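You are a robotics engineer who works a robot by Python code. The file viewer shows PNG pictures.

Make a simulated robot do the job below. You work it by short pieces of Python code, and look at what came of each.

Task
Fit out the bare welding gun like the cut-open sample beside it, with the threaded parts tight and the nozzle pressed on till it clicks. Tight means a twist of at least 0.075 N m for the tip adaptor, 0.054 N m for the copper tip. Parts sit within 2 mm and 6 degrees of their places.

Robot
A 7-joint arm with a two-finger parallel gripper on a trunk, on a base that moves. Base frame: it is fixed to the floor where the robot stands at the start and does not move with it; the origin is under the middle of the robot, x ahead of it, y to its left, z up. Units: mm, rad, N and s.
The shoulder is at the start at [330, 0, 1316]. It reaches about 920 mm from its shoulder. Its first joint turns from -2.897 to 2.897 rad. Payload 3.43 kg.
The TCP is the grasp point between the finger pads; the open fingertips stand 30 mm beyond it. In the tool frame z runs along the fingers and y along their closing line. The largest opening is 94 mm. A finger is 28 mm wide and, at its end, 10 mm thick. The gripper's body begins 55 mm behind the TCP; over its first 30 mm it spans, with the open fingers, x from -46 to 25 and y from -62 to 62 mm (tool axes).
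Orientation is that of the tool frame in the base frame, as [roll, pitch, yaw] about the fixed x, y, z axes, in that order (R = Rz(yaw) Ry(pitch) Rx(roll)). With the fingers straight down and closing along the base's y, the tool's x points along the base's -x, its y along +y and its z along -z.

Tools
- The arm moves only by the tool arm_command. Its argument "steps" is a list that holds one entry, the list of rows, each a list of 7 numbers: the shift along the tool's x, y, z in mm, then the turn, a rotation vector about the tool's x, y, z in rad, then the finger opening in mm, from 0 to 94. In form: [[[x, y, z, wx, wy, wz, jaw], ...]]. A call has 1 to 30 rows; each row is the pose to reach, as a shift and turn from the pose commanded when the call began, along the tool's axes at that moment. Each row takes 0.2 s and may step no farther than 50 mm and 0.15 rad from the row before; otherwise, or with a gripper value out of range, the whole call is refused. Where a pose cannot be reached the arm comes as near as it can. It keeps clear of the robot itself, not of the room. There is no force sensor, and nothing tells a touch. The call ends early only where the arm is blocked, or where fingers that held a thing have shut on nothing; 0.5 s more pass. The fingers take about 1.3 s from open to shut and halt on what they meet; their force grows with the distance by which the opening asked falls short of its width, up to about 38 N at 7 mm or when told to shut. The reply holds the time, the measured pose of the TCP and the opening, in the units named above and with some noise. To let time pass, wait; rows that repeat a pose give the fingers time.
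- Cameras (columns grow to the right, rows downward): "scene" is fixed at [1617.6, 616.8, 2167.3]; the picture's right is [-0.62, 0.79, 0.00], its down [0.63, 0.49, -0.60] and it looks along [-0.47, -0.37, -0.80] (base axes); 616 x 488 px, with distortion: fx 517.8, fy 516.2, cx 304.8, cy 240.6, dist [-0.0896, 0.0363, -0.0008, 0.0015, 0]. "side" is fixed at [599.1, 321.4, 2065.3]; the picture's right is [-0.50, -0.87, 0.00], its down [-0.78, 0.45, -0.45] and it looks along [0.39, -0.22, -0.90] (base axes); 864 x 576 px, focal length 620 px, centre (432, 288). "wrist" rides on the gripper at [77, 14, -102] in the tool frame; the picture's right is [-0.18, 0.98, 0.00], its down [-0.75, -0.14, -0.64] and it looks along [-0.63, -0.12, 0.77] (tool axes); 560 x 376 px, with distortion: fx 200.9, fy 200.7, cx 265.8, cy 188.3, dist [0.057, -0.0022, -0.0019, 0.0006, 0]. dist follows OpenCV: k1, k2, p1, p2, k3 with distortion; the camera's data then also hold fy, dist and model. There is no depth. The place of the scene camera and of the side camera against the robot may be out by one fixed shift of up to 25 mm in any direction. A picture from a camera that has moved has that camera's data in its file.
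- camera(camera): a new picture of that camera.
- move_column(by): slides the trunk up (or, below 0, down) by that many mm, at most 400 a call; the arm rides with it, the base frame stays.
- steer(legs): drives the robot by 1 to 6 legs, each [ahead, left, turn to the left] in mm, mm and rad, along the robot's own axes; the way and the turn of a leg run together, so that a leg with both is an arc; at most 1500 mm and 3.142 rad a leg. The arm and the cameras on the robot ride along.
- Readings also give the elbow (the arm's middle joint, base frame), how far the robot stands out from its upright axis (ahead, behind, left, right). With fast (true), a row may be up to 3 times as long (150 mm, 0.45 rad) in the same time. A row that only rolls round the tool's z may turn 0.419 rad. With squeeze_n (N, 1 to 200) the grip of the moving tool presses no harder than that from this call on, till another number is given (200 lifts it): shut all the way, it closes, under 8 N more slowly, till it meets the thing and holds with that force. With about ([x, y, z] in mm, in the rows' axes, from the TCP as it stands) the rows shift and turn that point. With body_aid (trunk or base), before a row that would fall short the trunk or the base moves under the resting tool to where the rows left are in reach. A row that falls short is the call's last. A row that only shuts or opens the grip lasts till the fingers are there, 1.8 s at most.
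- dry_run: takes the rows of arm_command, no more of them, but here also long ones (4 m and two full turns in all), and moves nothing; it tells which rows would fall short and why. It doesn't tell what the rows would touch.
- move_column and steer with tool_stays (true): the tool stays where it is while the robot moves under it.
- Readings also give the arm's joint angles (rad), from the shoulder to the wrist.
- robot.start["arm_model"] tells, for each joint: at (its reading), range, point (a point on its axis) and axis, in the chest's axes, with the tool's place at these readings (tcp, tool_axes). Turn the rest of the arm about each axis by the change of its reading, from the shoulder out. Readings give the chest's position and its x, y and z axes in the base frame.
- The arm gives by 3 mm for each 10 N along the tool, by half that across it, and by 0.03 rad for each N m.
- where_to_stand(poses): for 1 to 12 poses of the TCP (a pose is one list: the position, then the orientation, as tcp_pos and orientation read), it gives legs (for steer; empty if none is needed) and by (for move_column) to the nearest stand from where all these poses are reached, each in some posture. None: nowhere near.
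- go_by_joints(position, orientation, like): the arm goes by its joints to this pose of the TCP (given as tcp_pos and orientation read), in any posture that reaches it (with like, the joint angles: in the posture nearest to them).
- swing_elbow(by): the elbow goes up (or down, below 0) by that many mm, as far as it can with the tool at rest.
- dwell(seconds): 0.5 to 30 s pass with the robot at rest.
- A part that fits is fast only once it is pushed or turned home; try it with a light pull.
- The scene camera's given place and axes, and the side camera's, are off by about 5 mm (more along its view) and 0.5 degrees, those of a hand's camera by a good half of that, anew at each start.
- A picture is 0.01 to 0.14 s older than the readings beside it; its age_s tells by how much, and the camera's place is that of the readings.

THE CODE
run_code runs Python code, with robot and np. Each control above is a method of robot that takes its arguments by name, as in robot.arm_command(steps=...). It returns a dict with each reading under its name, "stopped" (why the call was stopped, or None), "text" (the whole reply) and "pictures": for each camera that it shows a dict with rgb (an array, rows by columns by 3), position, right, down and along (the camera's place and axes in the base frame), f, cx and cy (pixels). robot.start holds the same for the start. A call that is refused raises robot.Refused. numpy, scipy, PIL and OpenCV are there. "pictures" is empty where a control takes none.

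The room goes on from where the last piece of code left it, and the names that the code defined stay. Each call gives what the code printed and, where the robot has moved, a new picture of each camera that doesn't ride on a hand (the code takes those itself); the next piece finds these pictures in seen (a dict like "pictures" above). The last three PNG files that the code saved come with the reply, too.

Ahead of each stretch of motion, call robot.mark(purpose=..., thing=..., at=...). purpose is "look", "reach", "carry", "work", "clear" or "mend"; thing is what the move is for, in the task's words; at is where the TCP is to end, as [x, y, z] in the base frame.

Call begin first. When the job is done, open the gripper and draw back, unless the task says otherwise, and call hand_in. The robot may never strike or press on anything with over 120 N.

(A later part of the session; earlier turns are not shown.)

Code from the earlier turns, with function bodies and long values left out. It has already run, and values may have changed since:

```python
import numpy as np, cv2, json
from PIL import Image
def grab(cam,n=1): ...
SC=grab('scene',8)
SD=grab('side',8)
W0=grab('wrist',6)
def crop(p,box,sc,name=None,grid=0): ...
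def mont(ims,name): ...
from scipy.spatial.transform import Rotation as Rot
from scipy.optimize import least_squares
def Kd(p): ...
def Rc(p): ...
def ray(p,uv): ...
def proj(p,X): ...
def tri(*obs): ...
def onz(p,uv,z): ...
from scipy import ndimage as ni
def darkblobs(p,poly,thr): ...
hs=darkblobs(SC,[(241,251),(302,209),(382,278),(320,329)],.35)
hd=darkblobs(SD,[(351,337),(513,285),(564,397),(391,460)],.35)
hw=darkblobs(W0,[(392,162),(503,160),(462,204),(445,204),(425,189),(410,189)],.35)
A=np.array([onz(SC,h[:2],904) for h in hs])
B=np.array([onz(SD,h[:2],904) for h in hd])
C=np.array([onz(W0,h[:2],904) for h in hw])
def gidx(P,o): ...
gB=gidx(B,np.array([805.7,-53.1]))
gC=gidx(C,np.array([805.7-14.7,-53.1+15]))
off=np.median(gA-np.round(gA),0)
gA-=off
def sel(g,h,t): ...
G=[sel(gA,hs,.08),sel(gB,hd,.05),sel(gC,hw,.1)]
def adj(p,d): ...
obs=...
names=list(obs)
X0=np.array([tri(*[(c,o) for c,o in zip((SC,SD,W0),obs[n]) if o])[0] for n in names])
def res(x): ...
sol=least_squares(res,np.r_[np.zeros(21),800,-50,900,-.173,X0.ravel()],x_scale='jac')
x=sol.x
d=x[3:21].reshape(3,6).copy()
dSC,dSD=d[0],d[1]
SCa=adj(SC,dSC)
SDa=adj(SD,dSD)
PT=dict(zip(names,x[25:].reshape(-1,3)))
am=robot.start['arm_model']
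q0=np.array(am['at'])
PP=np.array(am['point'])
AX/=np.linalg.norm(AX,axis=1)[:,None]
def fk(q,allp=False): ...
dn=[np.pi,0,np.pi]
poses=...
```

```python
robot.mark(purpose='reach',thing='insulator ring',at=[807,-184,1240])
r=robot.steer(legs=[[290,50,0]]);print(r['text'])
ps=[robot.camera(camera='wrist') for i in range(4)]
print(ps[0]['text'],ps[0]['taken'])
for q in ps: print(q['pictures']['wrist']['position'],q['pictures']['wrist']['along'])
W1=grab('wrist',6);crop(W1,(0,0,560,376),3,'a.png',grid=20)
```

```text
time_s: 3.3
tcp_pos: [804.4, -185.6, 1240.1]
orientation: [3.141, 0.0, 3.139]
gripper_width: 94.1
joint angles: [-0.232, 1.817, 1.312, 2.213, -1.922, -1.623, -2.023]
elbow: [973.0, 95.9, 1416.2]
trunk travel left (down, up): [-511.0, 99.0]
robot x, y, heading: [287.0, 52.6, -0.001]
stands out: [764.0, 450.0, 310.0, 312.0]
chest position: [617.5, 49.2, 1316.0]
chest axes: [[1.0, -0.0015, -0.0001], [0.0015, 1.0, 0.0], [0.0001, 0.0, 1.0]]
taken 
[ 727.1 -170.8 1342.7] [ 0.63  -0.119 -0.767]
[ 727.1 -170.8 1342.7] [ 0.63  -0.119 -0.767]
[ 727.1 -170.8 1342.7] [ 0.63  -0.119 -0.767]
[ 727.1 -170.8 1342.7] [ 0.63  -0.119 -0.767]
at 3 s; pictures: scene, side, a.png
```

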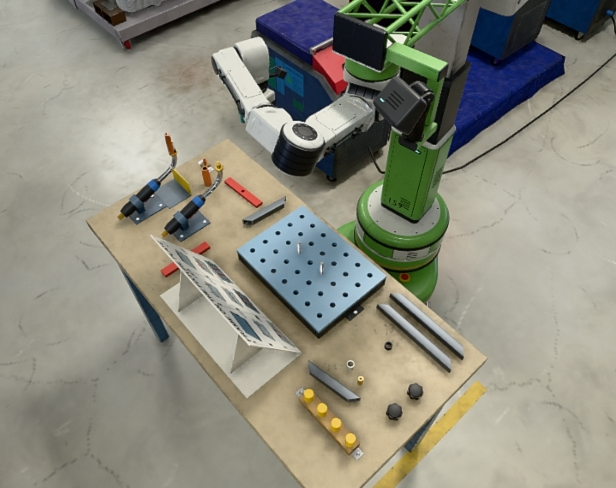

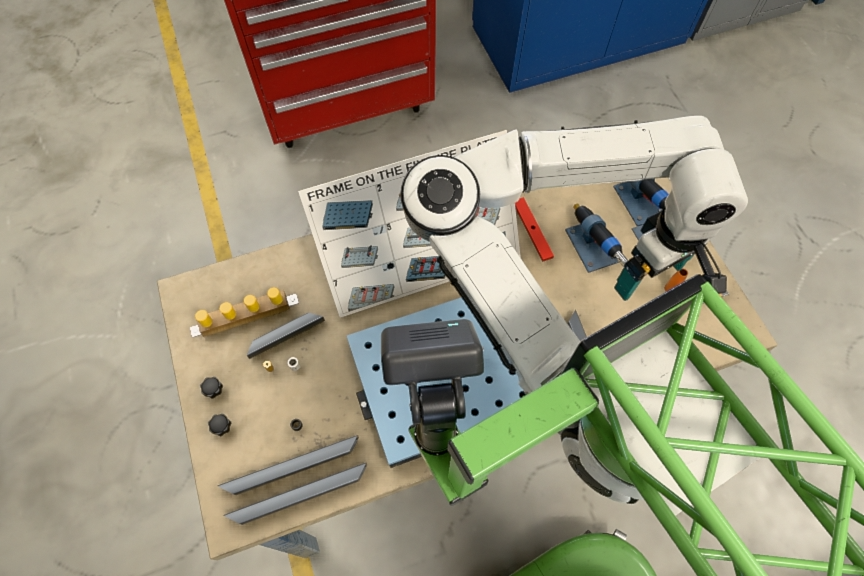

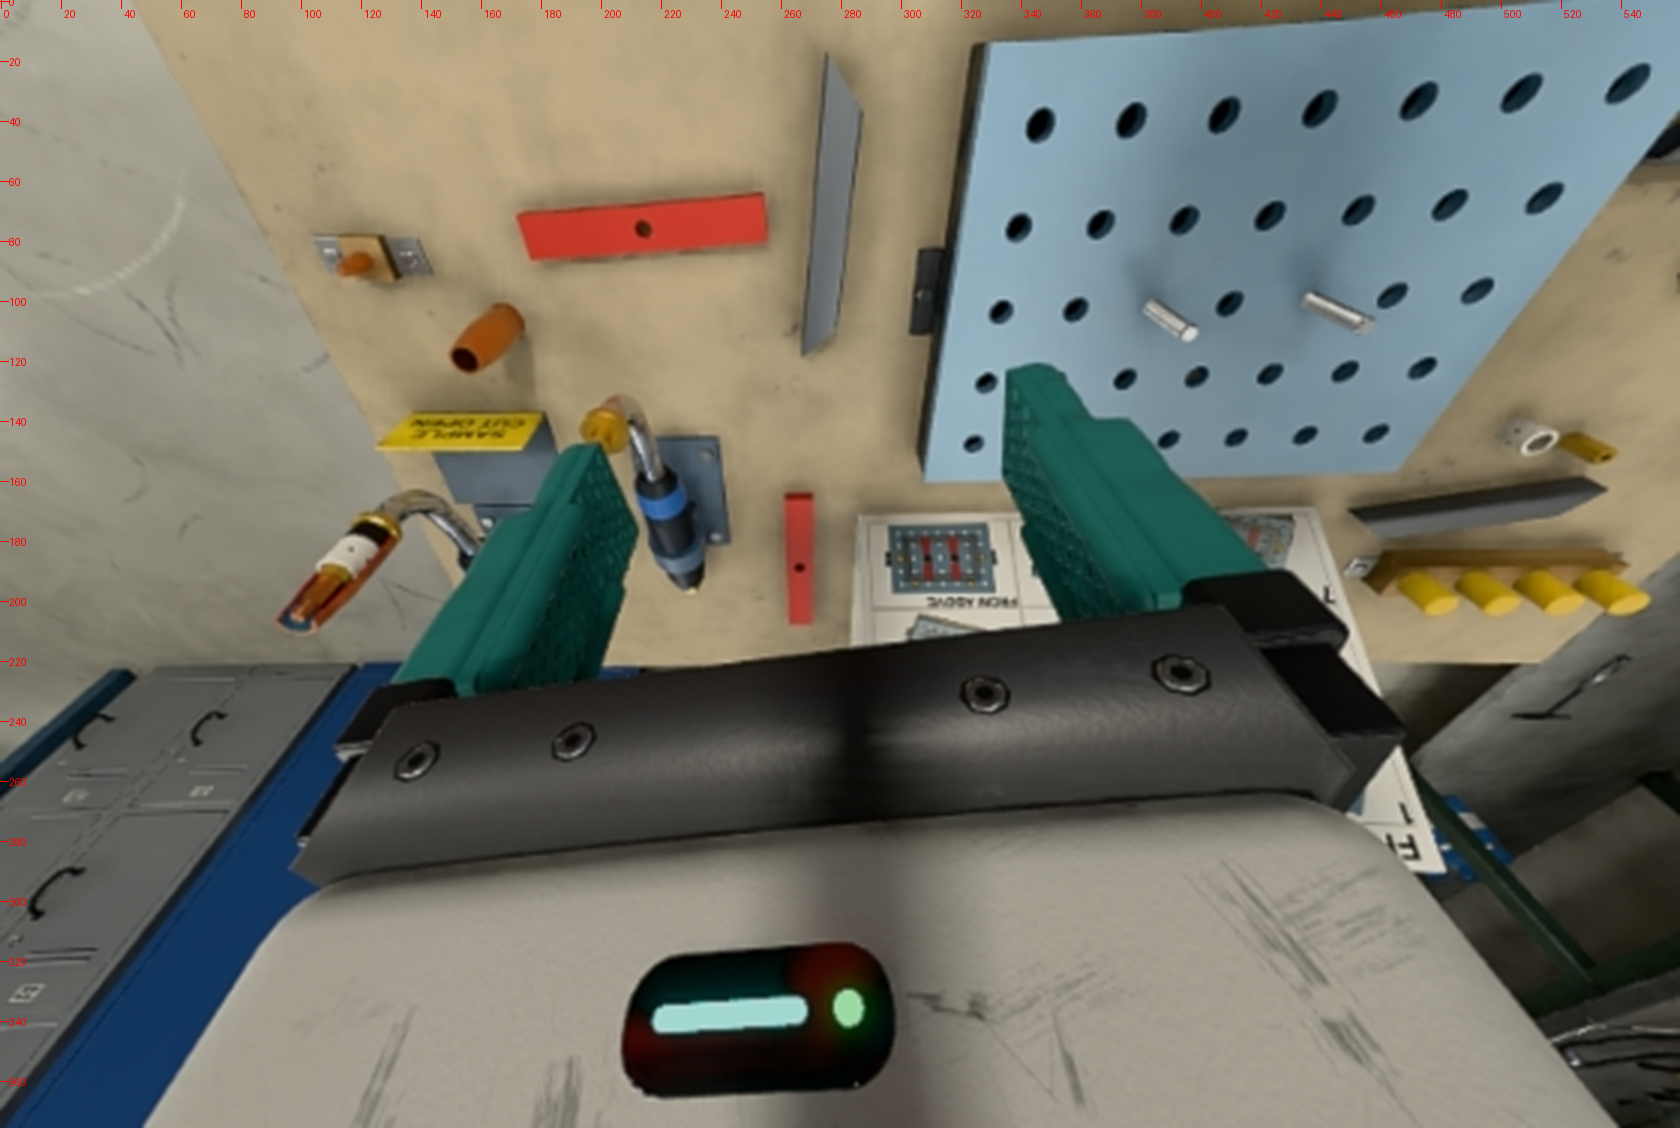

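```python
mont([crop(W1,(85,160,145,220),14,grid=10),crop(W1,(180,120,230,170),14,grid=10)],'a.png')
mont([crop(W1,(95,65,185,135),10,grid=10),crop(W1,(490,125,550,170),14,grid=10)],'b.png')
a=robot.camera(camera='wrist')['pictures']['wrist']['rgb'].astype(float);b=robot.camera(camera='wrist')['pictures']['wrist']['rgb'].astype(float);print('noise',(a-b).std())
print('tip',tri((SCa,(204,157.5)),(W1,(113.5,90))))
print('stud',proj(W1,PT['stud']),proj(W1,PT['flange']),proj(W1,PT['nozzle']),proj(W1,PT['redhole']))
def Rt(r): return Rot.from_euler('xyz',r['orientation']).as_matrix()
for rr,w in((robot.start,W0),(r,W1)):
    R=Rt(rr);print(R.T@(w['position']-rr['tcp_pos']),(R.T@Rc(w)).T)
r1=r
```

```text
noise 1.1817718228255407
tip (array([ 786. , -488.6,  900.6]), [np.float64(0.0), np.float64(0.0)])
stud [[198.977 149.477]] [[201.79  144.819]] [[154.775 120.155]] [[213.833  76.521]]
[  77.208   13.815 -102.192] [[-0.183  0.983  0.002]
 [-0.755 -0.139 -0.641]
 [-0.63  -0.118  0.768]]
[  77.338   14.66  -102.591] [[-0.183  0.983  0.001]
 [-0.754 -0.14  -0.642]
 [-0.631 -0.118  0.767]]
at 3 s; pictures: a.png, b.png
```

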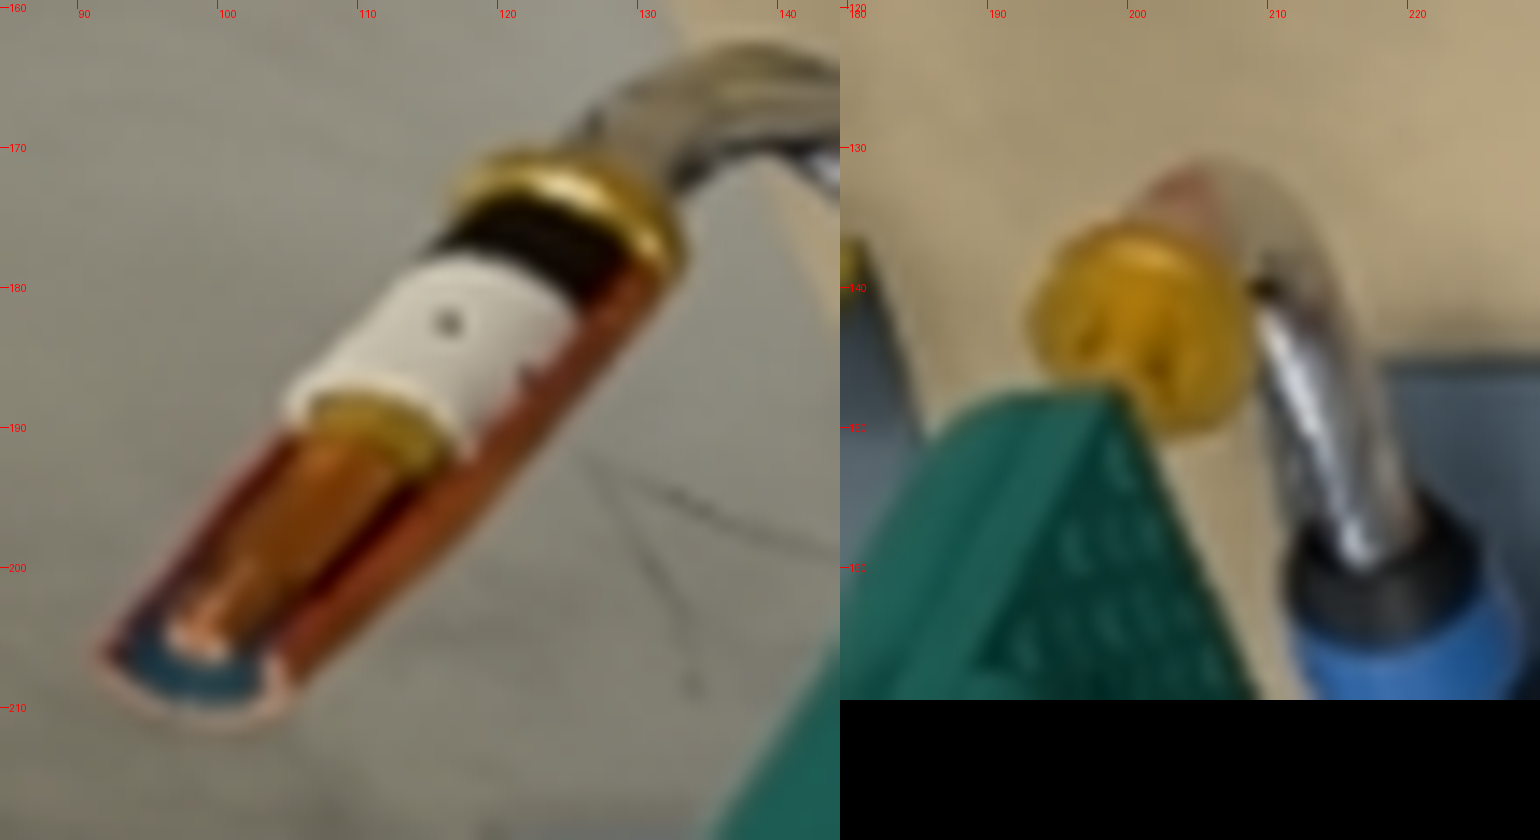

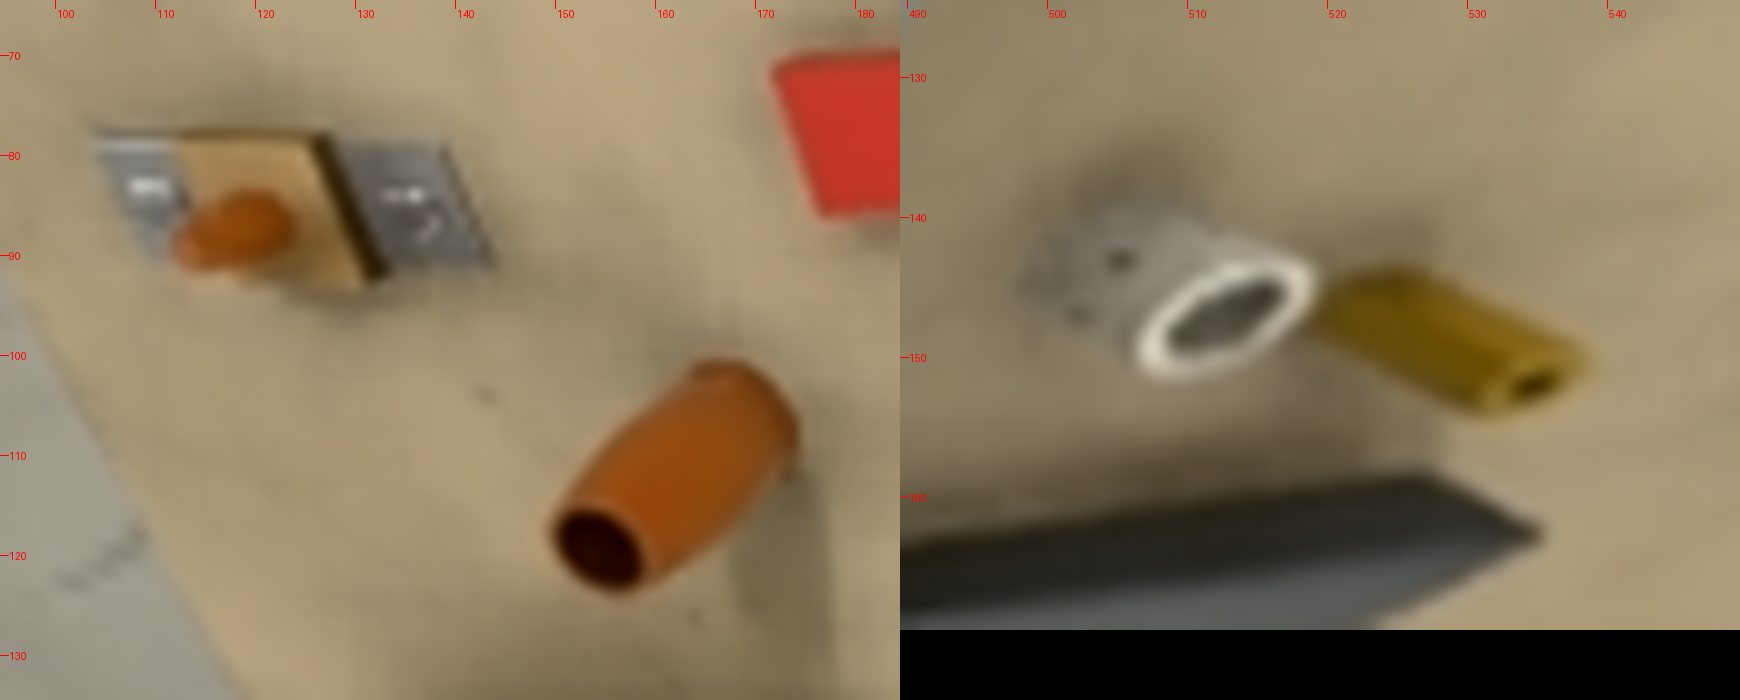

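```python
from scipy.interpolate import PchipInterpolator
D0=np.diag([-1.,1,-1])
def Ry_(psi): return Rot.from_euler('z',psi).as_matrix()@D0
CMD={'p':np.array([804.4,-185.2,1240.4]),'psi':0.0,'jaw':94.}
LOG=[]
def rows_for(path):
    R=Ry_(CMD['psi'])
    return [[*(R.T@(np.array(w[:3])-CMD['p'])),0.,0.,-(w[3]-CMD['psi']),w[4]] for w in path]
def plan(wps,v=42,wv=.13,nmin=2):
    # wps: list of [x,y,z,psi,jaw]; smooth path, eased at both ends
    W=np.array([[*CMD['p'],CMD['psi'],CMD['jaw']]]+[list(w) for w in wps],float)
    def ln(W): return np.maximum(np.maximum(np.linalg.norm(np.diff(W[:,:3],axis=0),axis=1)/v,np.abs(np.diff(W[:,3]))/wv),1e-6)
    s=np.r_[0,np.cumsum(ln(W))];F=PchipInterpolator(s,W)(np.linspace(0,s[-1],600))
    s=np.r_[0,np.cumsum(ln(F))];L=s[-1]
    n=nmin
    while True:
        sp=np.minimum(1,np.minimum(np.arange(1,n+1),np.arange(n,0,-1))*.4)
        if sp.sum()>=L:break
        n+=1
    t=np.cumsum(sp)/sp.sum()*L
    return np.array([np.interp(t,s,F[:,k]) for k in range(5)]).T
def show(r):
    R=Rt(r);e=Rot.from_matrix(R@Ry_(CMD['psi']).T).as_rotvec()
    print('t',r['time_s'],'cmd',CMD['p'].round(1),'psi',round(np.degrees(CMD['psi']),1),'err',(np.array(r['tcp_pos'])-CMD['p']).round(1),e.round(4),'w',r['gripper_width'],'q',r['joint angles'],'chest',r['chest position'],'stopped',r['stopped'])
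def run(path,**kw):
    global last
    path=np.array(path,float)
    for i in range(0,len(path),30):
        ch=path[i:i+30]
        r=robot.arm_command(steps=[[[float(a) for a in row] for row in rows_for(ch)]],**kw)
        CMD.update(p=ch[-1,:3].copy(),psi=ch[-1,3],jaw=ch[-1,4]);last=r
        LOG.append((dict(CMD),{k:v for k,v in r.items() if k!='pictures'}));show(r)
        if r['stopped']: print(r['text']);break
    return r
def dry(path): print(robot.dry_run(steps=[[[float(a) for a in row] for row in rows_for(path)]])['text'])
V={}
def snap(name,n=6):
    p=grab('wrist',n);p['cmd']=dict(CMD);p['r']={k:v for k,v in last.items() if k!='pictures'};V[name]=p;return p
last=r1;W1['cmd']=dict(CMD);W1['r']=r1;V['w1']=W1
rad=np.radians
pa=plan([[905,40,1150,rad(15),75],[955,310,1040,rad(35),50]]);print(len(pa));dry(pa)
dry([[905,40,1150,rad(15),75],[955,310,1040,rad(35),50],[978,412,950,rad(75),45],[978,412,886,rad(75),45],[1112,410,900,rad(75),45]])
```

```text
15
every row is in reach
every row is in reach
at 3 s; pictures: scene, side
```

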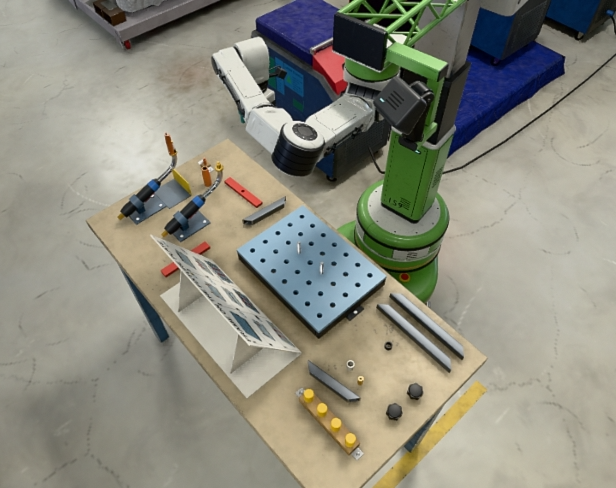

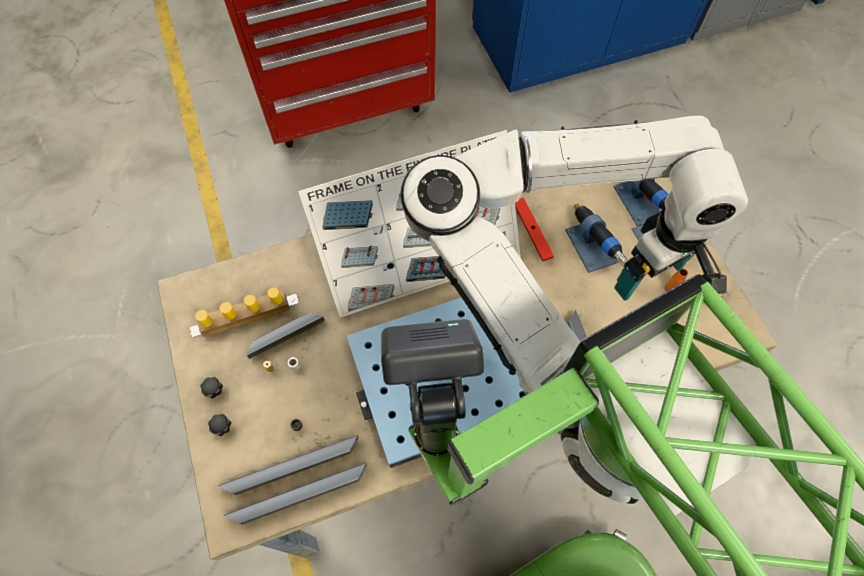

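```python
robot.mark(purpose='reach',thing='insulator ring',at=[978,412,888])
r=run(plan([[905,40,1160,0,75],[968,370,1000,0,46]]));print(r['elbow'])
p=snap('r1');crop(p,(0,0,560,376),3,'a.png',grid=20)
```

```text
t 7.8 cmd [ 968.  370. 1000.] psi 0.0 err [0.7 0.  1.9] [-0.002  0.003 -0.006] w 47.2 q [-1.607, 1.325, 1.616, 1.635, -1.325, -1.543, -0.031] chest [617.3, 49.4, 1316.5] stopped None
[643.8, 411.7, 1223.2]
at 8 s; pictures: scene, side, a.png
```

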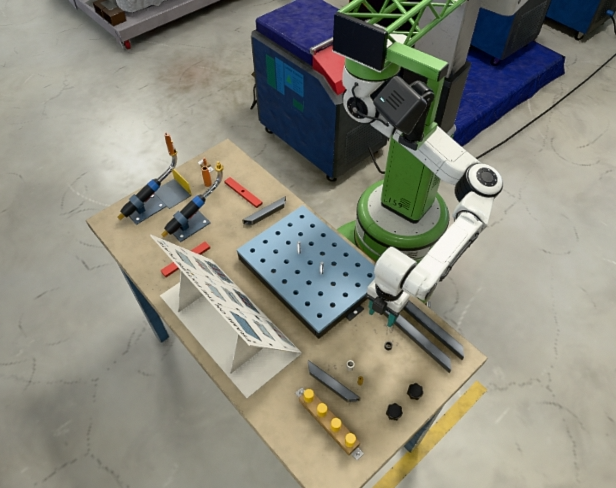

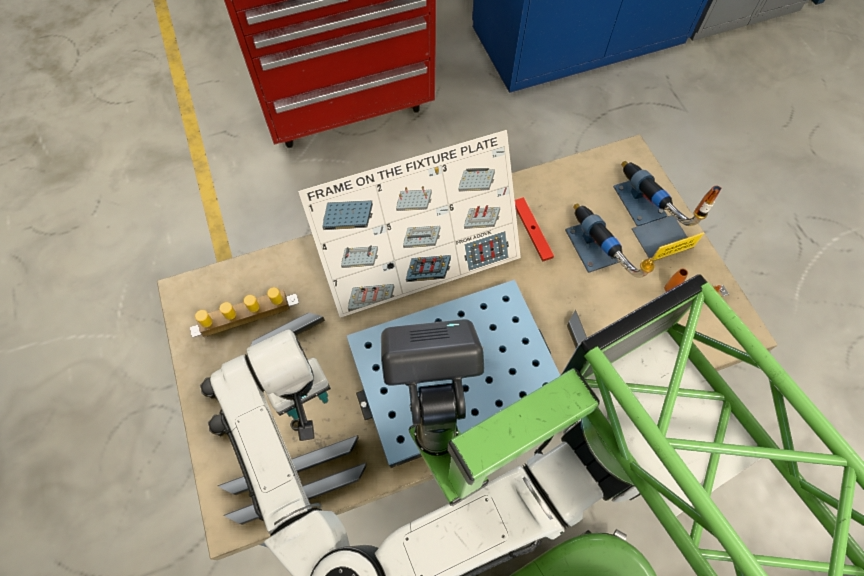

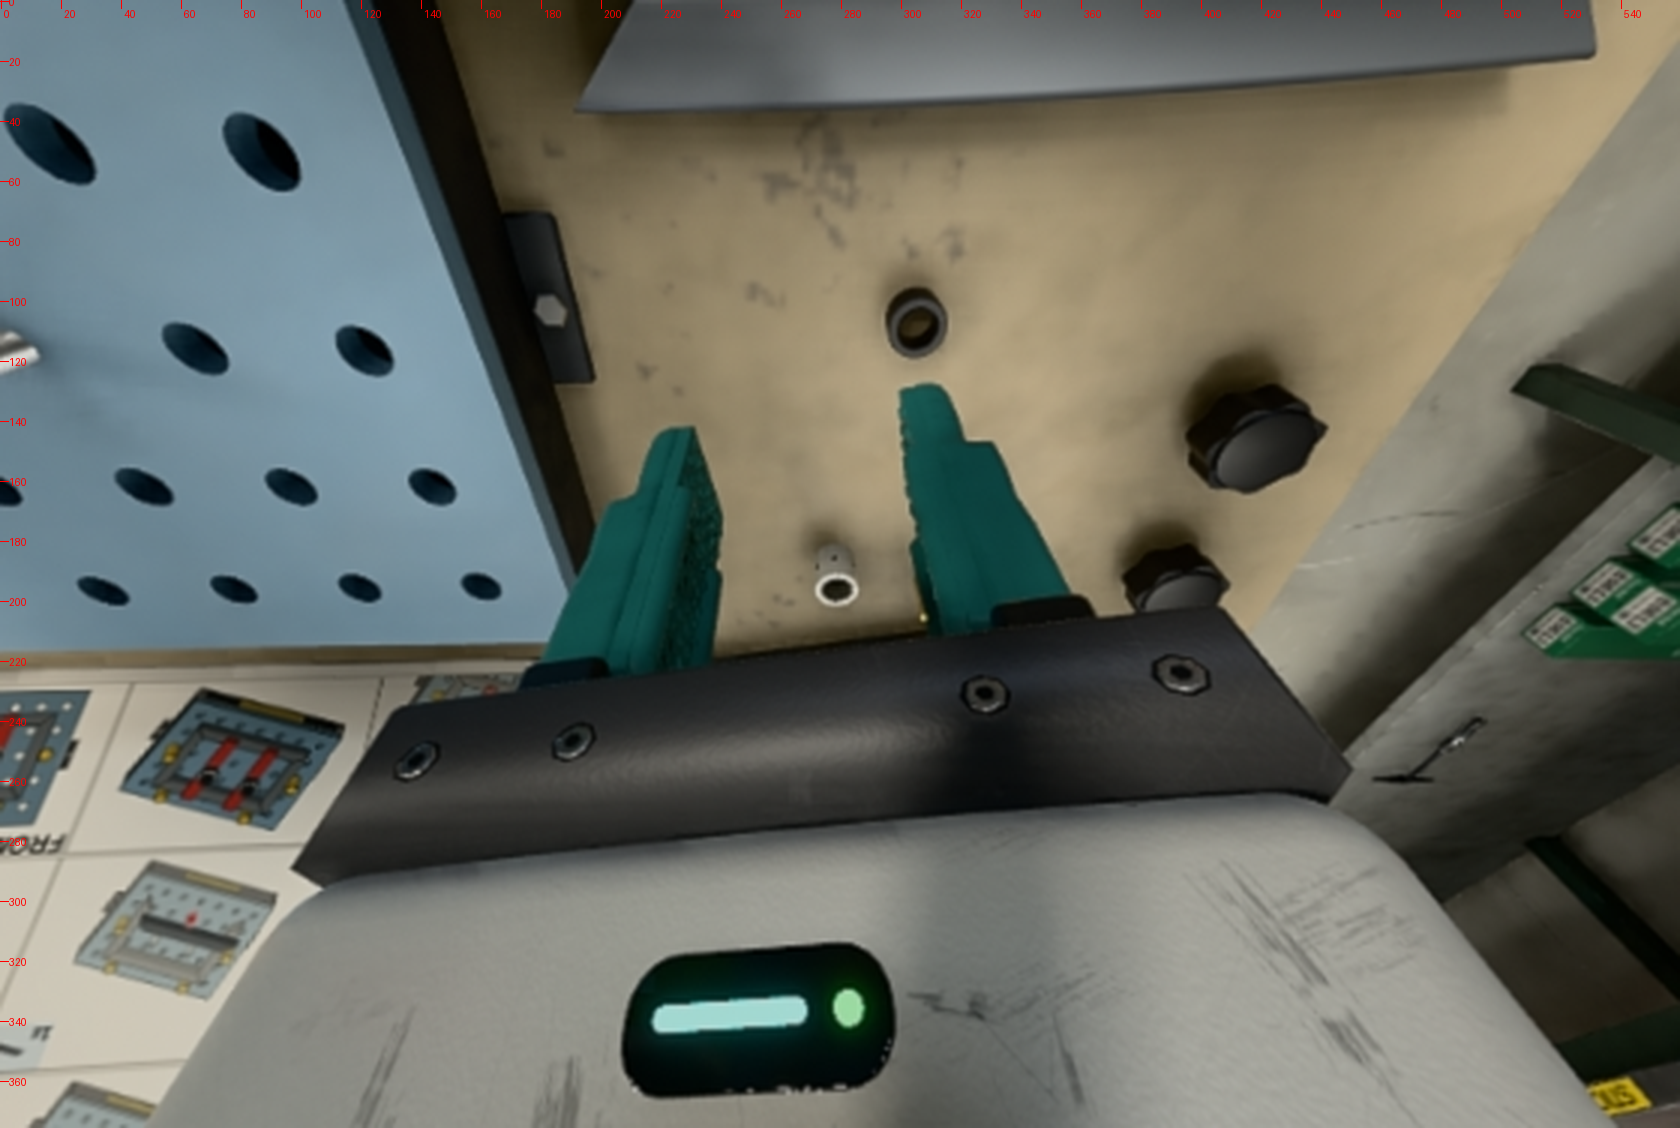

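```python
mont([crop(p,(288,90,323,125),20,grid=5),crop(p,(262,172,297,207),20,grid=5)],'a.png')
mont([crop(p,(205,130,255,200),10,grid=5),crop(p,(285,120,335,190),10,grid=5),crop(W0,(180,135,220,205),10,grid=5),crop(W0,(320,115,360,185),10,grid=5)],'b.png')
print(tri((p,(305.2,108.6)),(SCa,(388,345)),(SDa,(295.8,423.6))),tri((p,(278.4,195.8)),(W1,(512.8,147.2))))
def fkr(r):
    t,R=fk(np.array(r['joint angles']));return t,R
for k,v in V.items():
    r=v['r'];t,R=fkr(r);print(k,np.array(r['tcp_pos'])-t,r['chest position'],r['chest axes'],Rot.from_matrix(Rt(r)@R.T).as_rotvec(),Rt(r).T@(v['position']-r['tcp_pos']))
```

```text
(array([978.2, 412.5, 869.8]), [np.float64(1.0), np.float64(0.4), np.float64(0.8)]) (array([1092. ,  365. ,  881.9]), [np.float64(0.8), np.float64(0.8)])
w1 [ 617.92    49.734 1314.803] [617.5, 49.2, 1316.0] [[1.0, -0.0015, -0.0001], [0.0015, 1.0, 0.0], [0.0001, 0.0, 1.0]] [ 0.001  0.    -0.003] [  77.338   14.66  -102.591]
r1 [ 617.197   50.387 1316.798] [617.3, 49.4, 1316.5] [[1.0, -0.0015, -0.0001], [0.0015, 1.0, -0.0001], [0.0001, 0.0001, 1.0]] [0.001 0.003 0.   ] [  76.091   14.614 -102.196]
at 8 s; pictures: a.png, b.png
```

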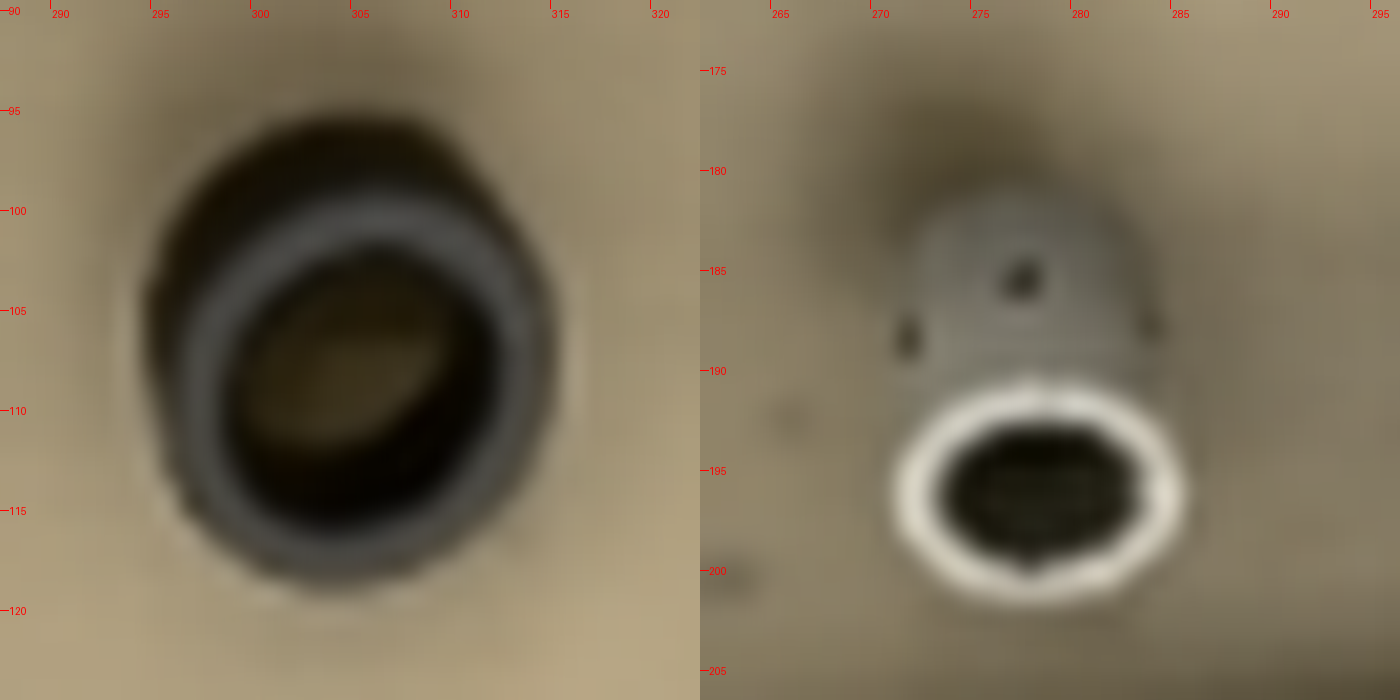

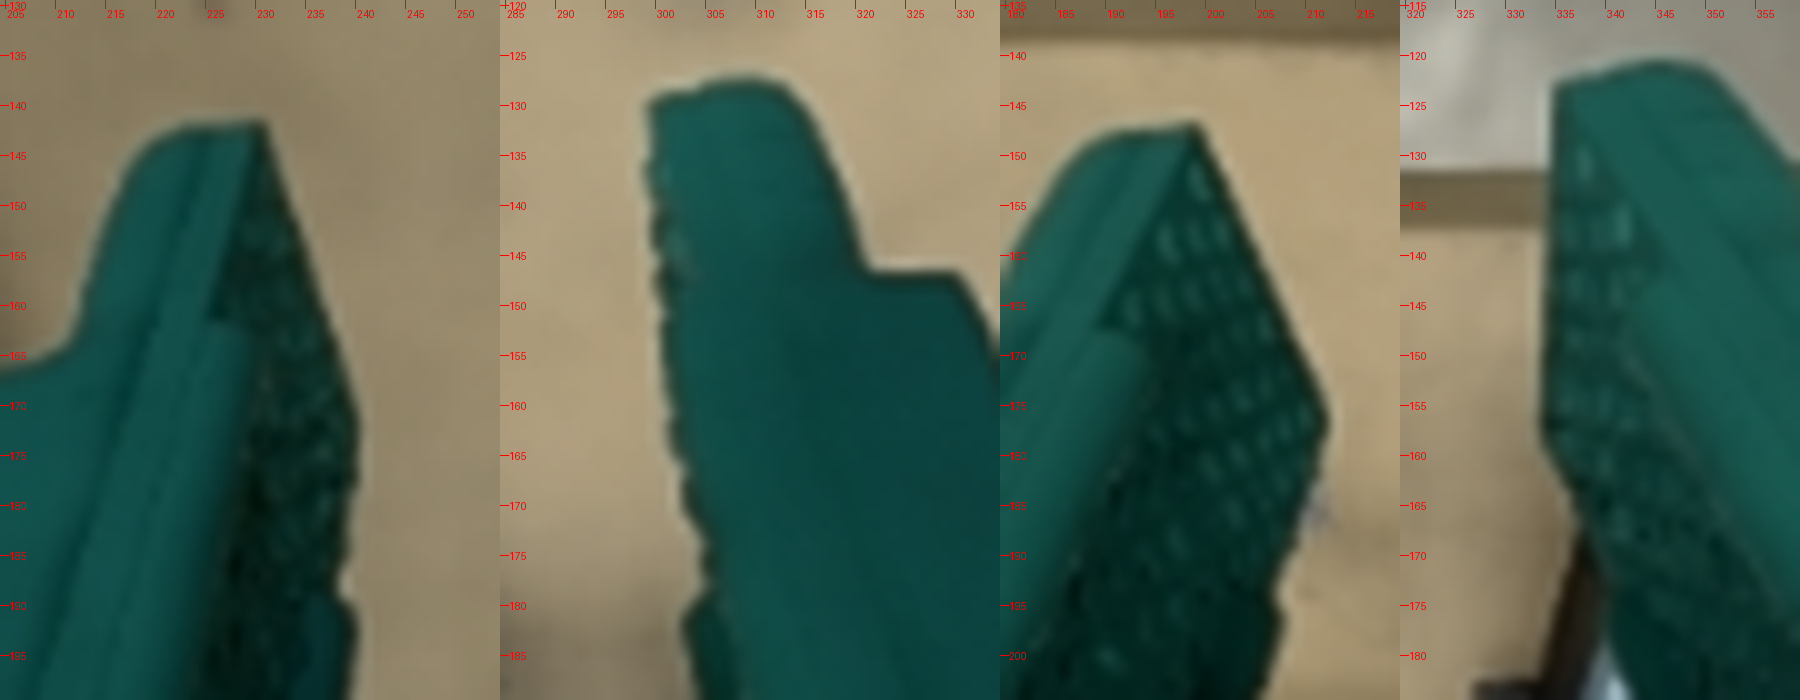

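```python
W0['r']={k:v for k,v in robot.start.items() if k!='pictures'};V['w0']=W0
def fkw(r,chest=None):
    t,R=fk(np.array(r['joint angles']));C=np.array(r['chest axes']).T
    return C@t+np.array(r['chest position'] if chest is None else chest),C@R
Rs=[]
for k,v in V.items():
    t,R=fkw(v['r']);Rs.append(R.T@Rc(v));print(k,R.T@(v['position']-t),Rot.from_matrix(Rs[-1]).as_rotvec().round(4)*1000)
TC=dict(W0);TC['position']=np.array([77.,14,-102]);TC['right'],TC['down'],TC['along']=np.mean(Rs,0).T
for n,uv in dict(Ln=(199.3,146.5),Lf=(212.5,177),Rn=(334.5,123),Rf=(333.2,158.3),Ln2=(231,141.2),Lf2=(240.5,172),Rn2=(298.8,129.3)).items(): print(n,onz(TC,uv,30))
def gridP(g,o,a):
    R=np.array([[np.cos(a),-np.sin(a)],[np.sin(a),np.cos(a)]]);return np.c_[np.array(g)*50@R.T,np.zeros(len(g))]+o
def rectify(p,c,half,res=.25):
    xs=np.arange(-half,half+1e-6,res);X,Y=np.meshgrid(xs,xs)
    P=np.c_[X.ravel()+c[0],Y.ravel()+c[1],np.full(X.size,c[2])];uv=proj(p,P).reshape(*X.shape,2).astype(np.float32)
    return cv2.remap(p['rgb'],uv[...,0],uv[...,1],cv2.INTER_CUBIC),X+c[0],Y+c[1]
def holes(p):
    out=[]
    for i in range(5):
        for j in range(7):
            if i==2 and j in(2,4):continue
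            c=gridP([[i,j]],np.array([789.5,-43.3,908.4]),-.173)[0]
            if (c-p['position'])@p['along']<30: continue
            u=proj(p,c)[0]
            if not(8<u[0]<p['rgb'].shape[1]-8 and 8<u[1]<p['rgb'].shape[0]-8):continue
            im,X,Y=rectify(p,c,16,.4);g=im[...,2].astype(float)
            b=np.r_[im[0],im[-1],im[:,0],im[:,-1]].astype(float)
            if b[:,2].min()<.7*np.median(b[:,2]) or np.median(b[:,2]-b[:,0])<20 or np.median(b[:,0])<60:continue
            m=g<.6*np.median(b[:,2]);d=2*np.sqrt(m.sum()*.16/np.pi)
            if 12<d<20: out.append((i,j,*proj(p,[X[m].mean(),Y[m].mean(),c[2]])[0]))
    return np.array(out)
for k,v in V.items():
    h=holes(v);v['holes']=h
    f=lambda x:(proj(v,gridP(h[:,:2],x[:3],x[3]))-h[:,2:]).ravel()
    s=least_squares(f,[789,-43,908,-.17]);print(k,len(h),s.x,np.sqrt(np.mean(s.fun**2)))
def f(x):
    rr=[]
    for k,v in V.items():
        h=v['holes'];rr.append((proj(adj(v,np.r_[0,0,0,x[4:7]]),gridP(h[:,:2],x[:3],x[3]))-h[:,2:]).ravel())
    return np.concatenate(rr)
s=least_squares(f,[789,-43,908,-.17,0,0,0],x_scale='jac');print(s.x[:4],s.x[4:]*1000,np.sqrt(np.mean(s.fun**2)))
```

```text
w1 [  76.535   15.492 -101.429] [-505.5 -608.6 1677.4]
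r1 [  76.421   15.908 -102.772] [-505.5 -607.4 1675.7]
w0 [  77.267   15.328 -101.24 ] [-504.3 -608.1 1676.1]
Ln [ 16.19  -46.341  30.   ]
Lf [-11.651 -46.741  30.   ]
Rn [15.869 49.13  30.   ]
Rf [-11.77   49.219  30.   ]
Ln2 [ 16.157 -22.596  30.   ]
Lf2 [-10.962 -23.044  30.   ]
Rn2 [16.089 25.56  30.   ]
w1 26 [788.253 -42.598 908.39   -0.174] 0.08434300200246445
r1 10 [789.301 -42.158 910.103  -0.174] 0.0511721686317183
w0 6 [787.293 -42.787 907.48   -0.173] 0.06854095191666622
[789.627 -41.829 909.727  -0.175] [ 2.321 -2.999 -1.064] 0.11207443669956474
at 8 s; pictures: none, as the robot has not moved
```

```python
c=onz(p,(305.4,109.0),870);print(c)
r=run(plan([[c[0]+2.3-.5,c[1]-1.3,920,0,40]]))
p=snap('r2');crop(p,(200,90,340,230),8,'a.png',grid=10)
```

```text
[978.689 413.686 870.   ]
t 9.0 cmd [980.5 412.4 920. ] psi 0.0 err [ 1.5 -0.5 -0.3] [-0.002  0.001  0.002] w 40.0 q [-1.566, 1.23, 1.677, 1.388, -1.253, -1.41, 0.131] chest [617.3, 49.4, 1316.1] stopped None
at 9 s; pictures: scene, side, a.png
```

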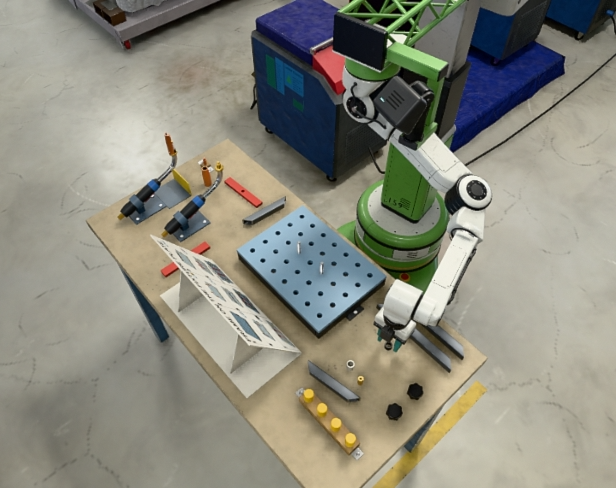

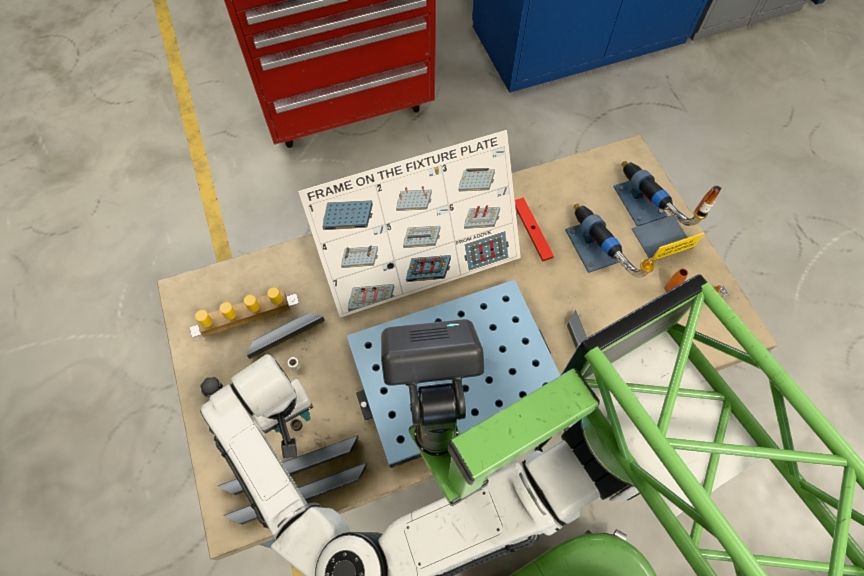

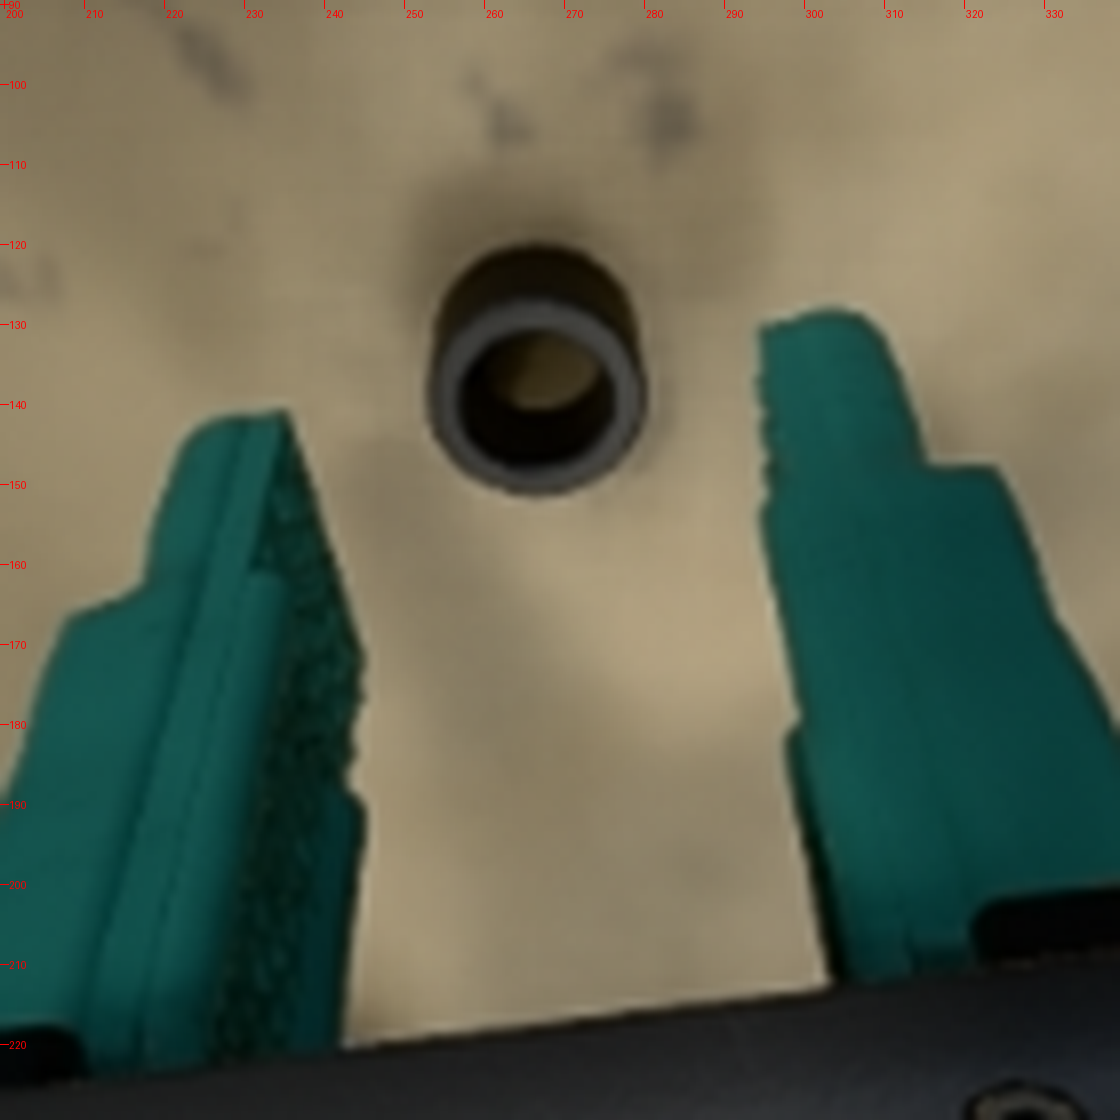

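```python
RTC=Rc(TC)
HE=np.array([-2.3,-1.35,.5,0,0,0.])
def toolR(p): return Rc(p)@RTC.T
def cal(p,he=None):
    he=HE if he is None else he
    R=toolR(p);return adj(p,np.r_[R@he[:3],R@he[3:]])
def circ(p,C,rho,a0=0,a1=360,n=36):
    d=p['position']-C;az=np.arctan2(d[1],d[0]);a=az+rad(np.linspace(a0,a1,n))
    return np.c_[C[0]+rho*np.cos(a),C[1]+rho*np.sin(a),np.full(n,C[2])]
def side(p,C0,r0,C1,r1,sg,n=12):
    d=p['position']-C0;az=np.arctan2(d[1],d[0])+sg*np.arccos(min(1,r0/np.hypot(*d[:2])));u=np.array([np.cos(az),np.sin(az),0])
    t=np.linspace(0,1,n)[:,None];return (np.array(C0)+r0*u)*(1-t)+(np.array(C1)+r1*u)*t
def edges(p,P,w=1.5):
    uv=proj(p,P);t=np.gradient(uv,axis=0);nn=np.c_[t[:,1],-t[:,0]];nn/=np.linalg.norm(nn,axis=1)[:,None]
    s=np.arange(-w,w+.01,.05);pts=uv[:,None]+s[None,:,None]*nn[:,None]
    I=np.stack([ni.map_coordinates(p['rgb'][...,c].astype(float),[pts[...,1],pts[...,0]],order=3) for c in range(3)],-1)
    g=np.linalg.norm(np.gradient(I,axis=1),axis=2)/.05;k=g.argmax(1);ok=(k>1)&(k<len(s)-2)&(g.max(1)>10)
    return uv+s[k][:,None]*nn,nn,ok
def fit(model,x0,ws=(2,1.2,.8),prior=None):
    x=np.array(x0,float)
    for w in ws:
        E=[edges(p,P,w) for p,P in model(x)]
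        def f(x):
            r=[(((proj(p,P)-e)*n).sum(1))[ok] for (p,P),(e,n,ok) in zip(model(x),E)]
            if prior: r.append(np.atleast_1d(prior(x)))
            return np.concatenate(r)
        s=least_squares(f,x,loss='soft_l1',f_scale=.2);x=s.x
    print('fit',x.round(2),'rms',np.sqrt(np.mean(s.fun**2)).round(3),len(s.fun));return x
def over(p,curves,half=22,sc=16,ctr=None,gain=1):
    from PIL import ImageDraw
    uv=np.vstack([proj(p,P) for P in curves]) if curves else np.zeros((0,2))
    c=((uv.min(0)+uv.max(0))/2).astype(int) if ctr is None else np.array(ctr).astype(int)
    box=(c[0]-half,c[1]-half,c[0]+half,c[1]+half);im=crop((255*(p['rgb']/255.)**(1/gain)).astype(np.uint8),box,sc,grid=5);d=ImageDraw.Draw(im)
    for u in uv:
        x,y=(u-box[:2]+.5)*sc;d.ellipse([x-1.2,y-1.2,x+1.2,y+1.2],fill=(0,255,255))
    return im
def showfit(model,x,name='a.png',**kw):
    M=model(x);ps=[]
    for p,_ in M:
        if not any(p is q for q in ps):ps.append(p)
    mont([over(p,[P for q,P in M if q is p],**kw) for p in ps],name)
vs=[cal(V['r1']),cal(V['r2'])]
def mring(x):
    o=[]
    for i,p in enumerate(vs):
        C=x[:3]+(np.r_[0,x[6],0] if i==0 else 0);B=C-[0,0,x[5]]
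        o+=[(p,circ(p,C,x[3])),(p,circ(p,C,x[4])),(p,circ(p,B,x[3],-70,70,16)),(p,circ(p,B,x[4],130,230,10))]
    return o
xr=fit(mring,[981,412.3,870,10.2,7.5,11,0]);showfit(mring,xr,gain=1.6)
print(V['r2']['position'],fkw(last)[0],last['tcp_pos'])
```

```text
fit [985.27 410.91 858.88  11.49   8.36  15.37   2.83] rms 0.253 187
[ 903.9  426.6 1020.5] [980.822 410.84  919.71 ] [982.0, 411.9, 919.7]
at 9 s; pictures: a.png
```

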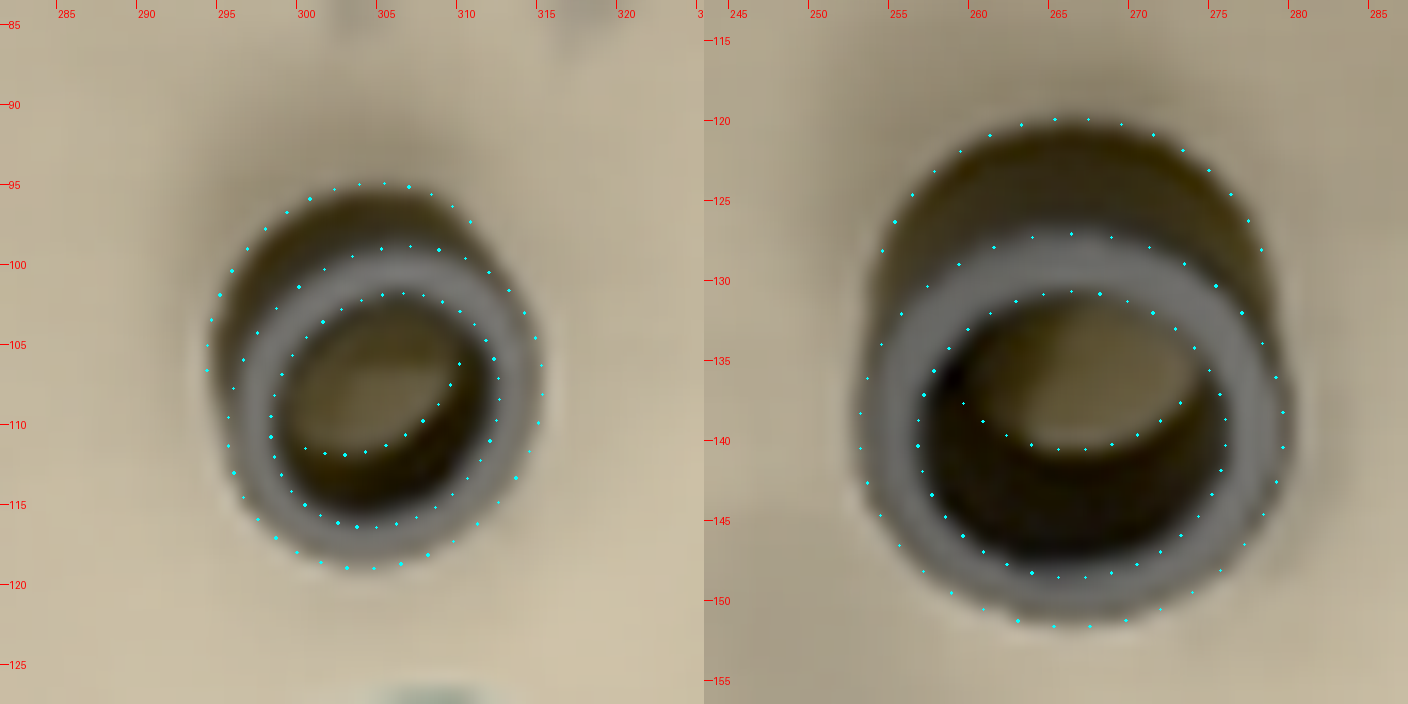

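```python
crop(p,(0,0,560,376),3,'a.png',grid=20)
V['r2']['holes']=holes(V['r2']);print(V['r2']['holes'])
ims=[Image.fromarray(rectify(cal(V[k]),np.array([980,400,856]),130,.4)[0]) for k in('r1','r2')];mont(ims,'b.png')
```

```text
[[  4.      6.     71.736 249.718]]
at 9 s; pictures: a.png, b.png
```

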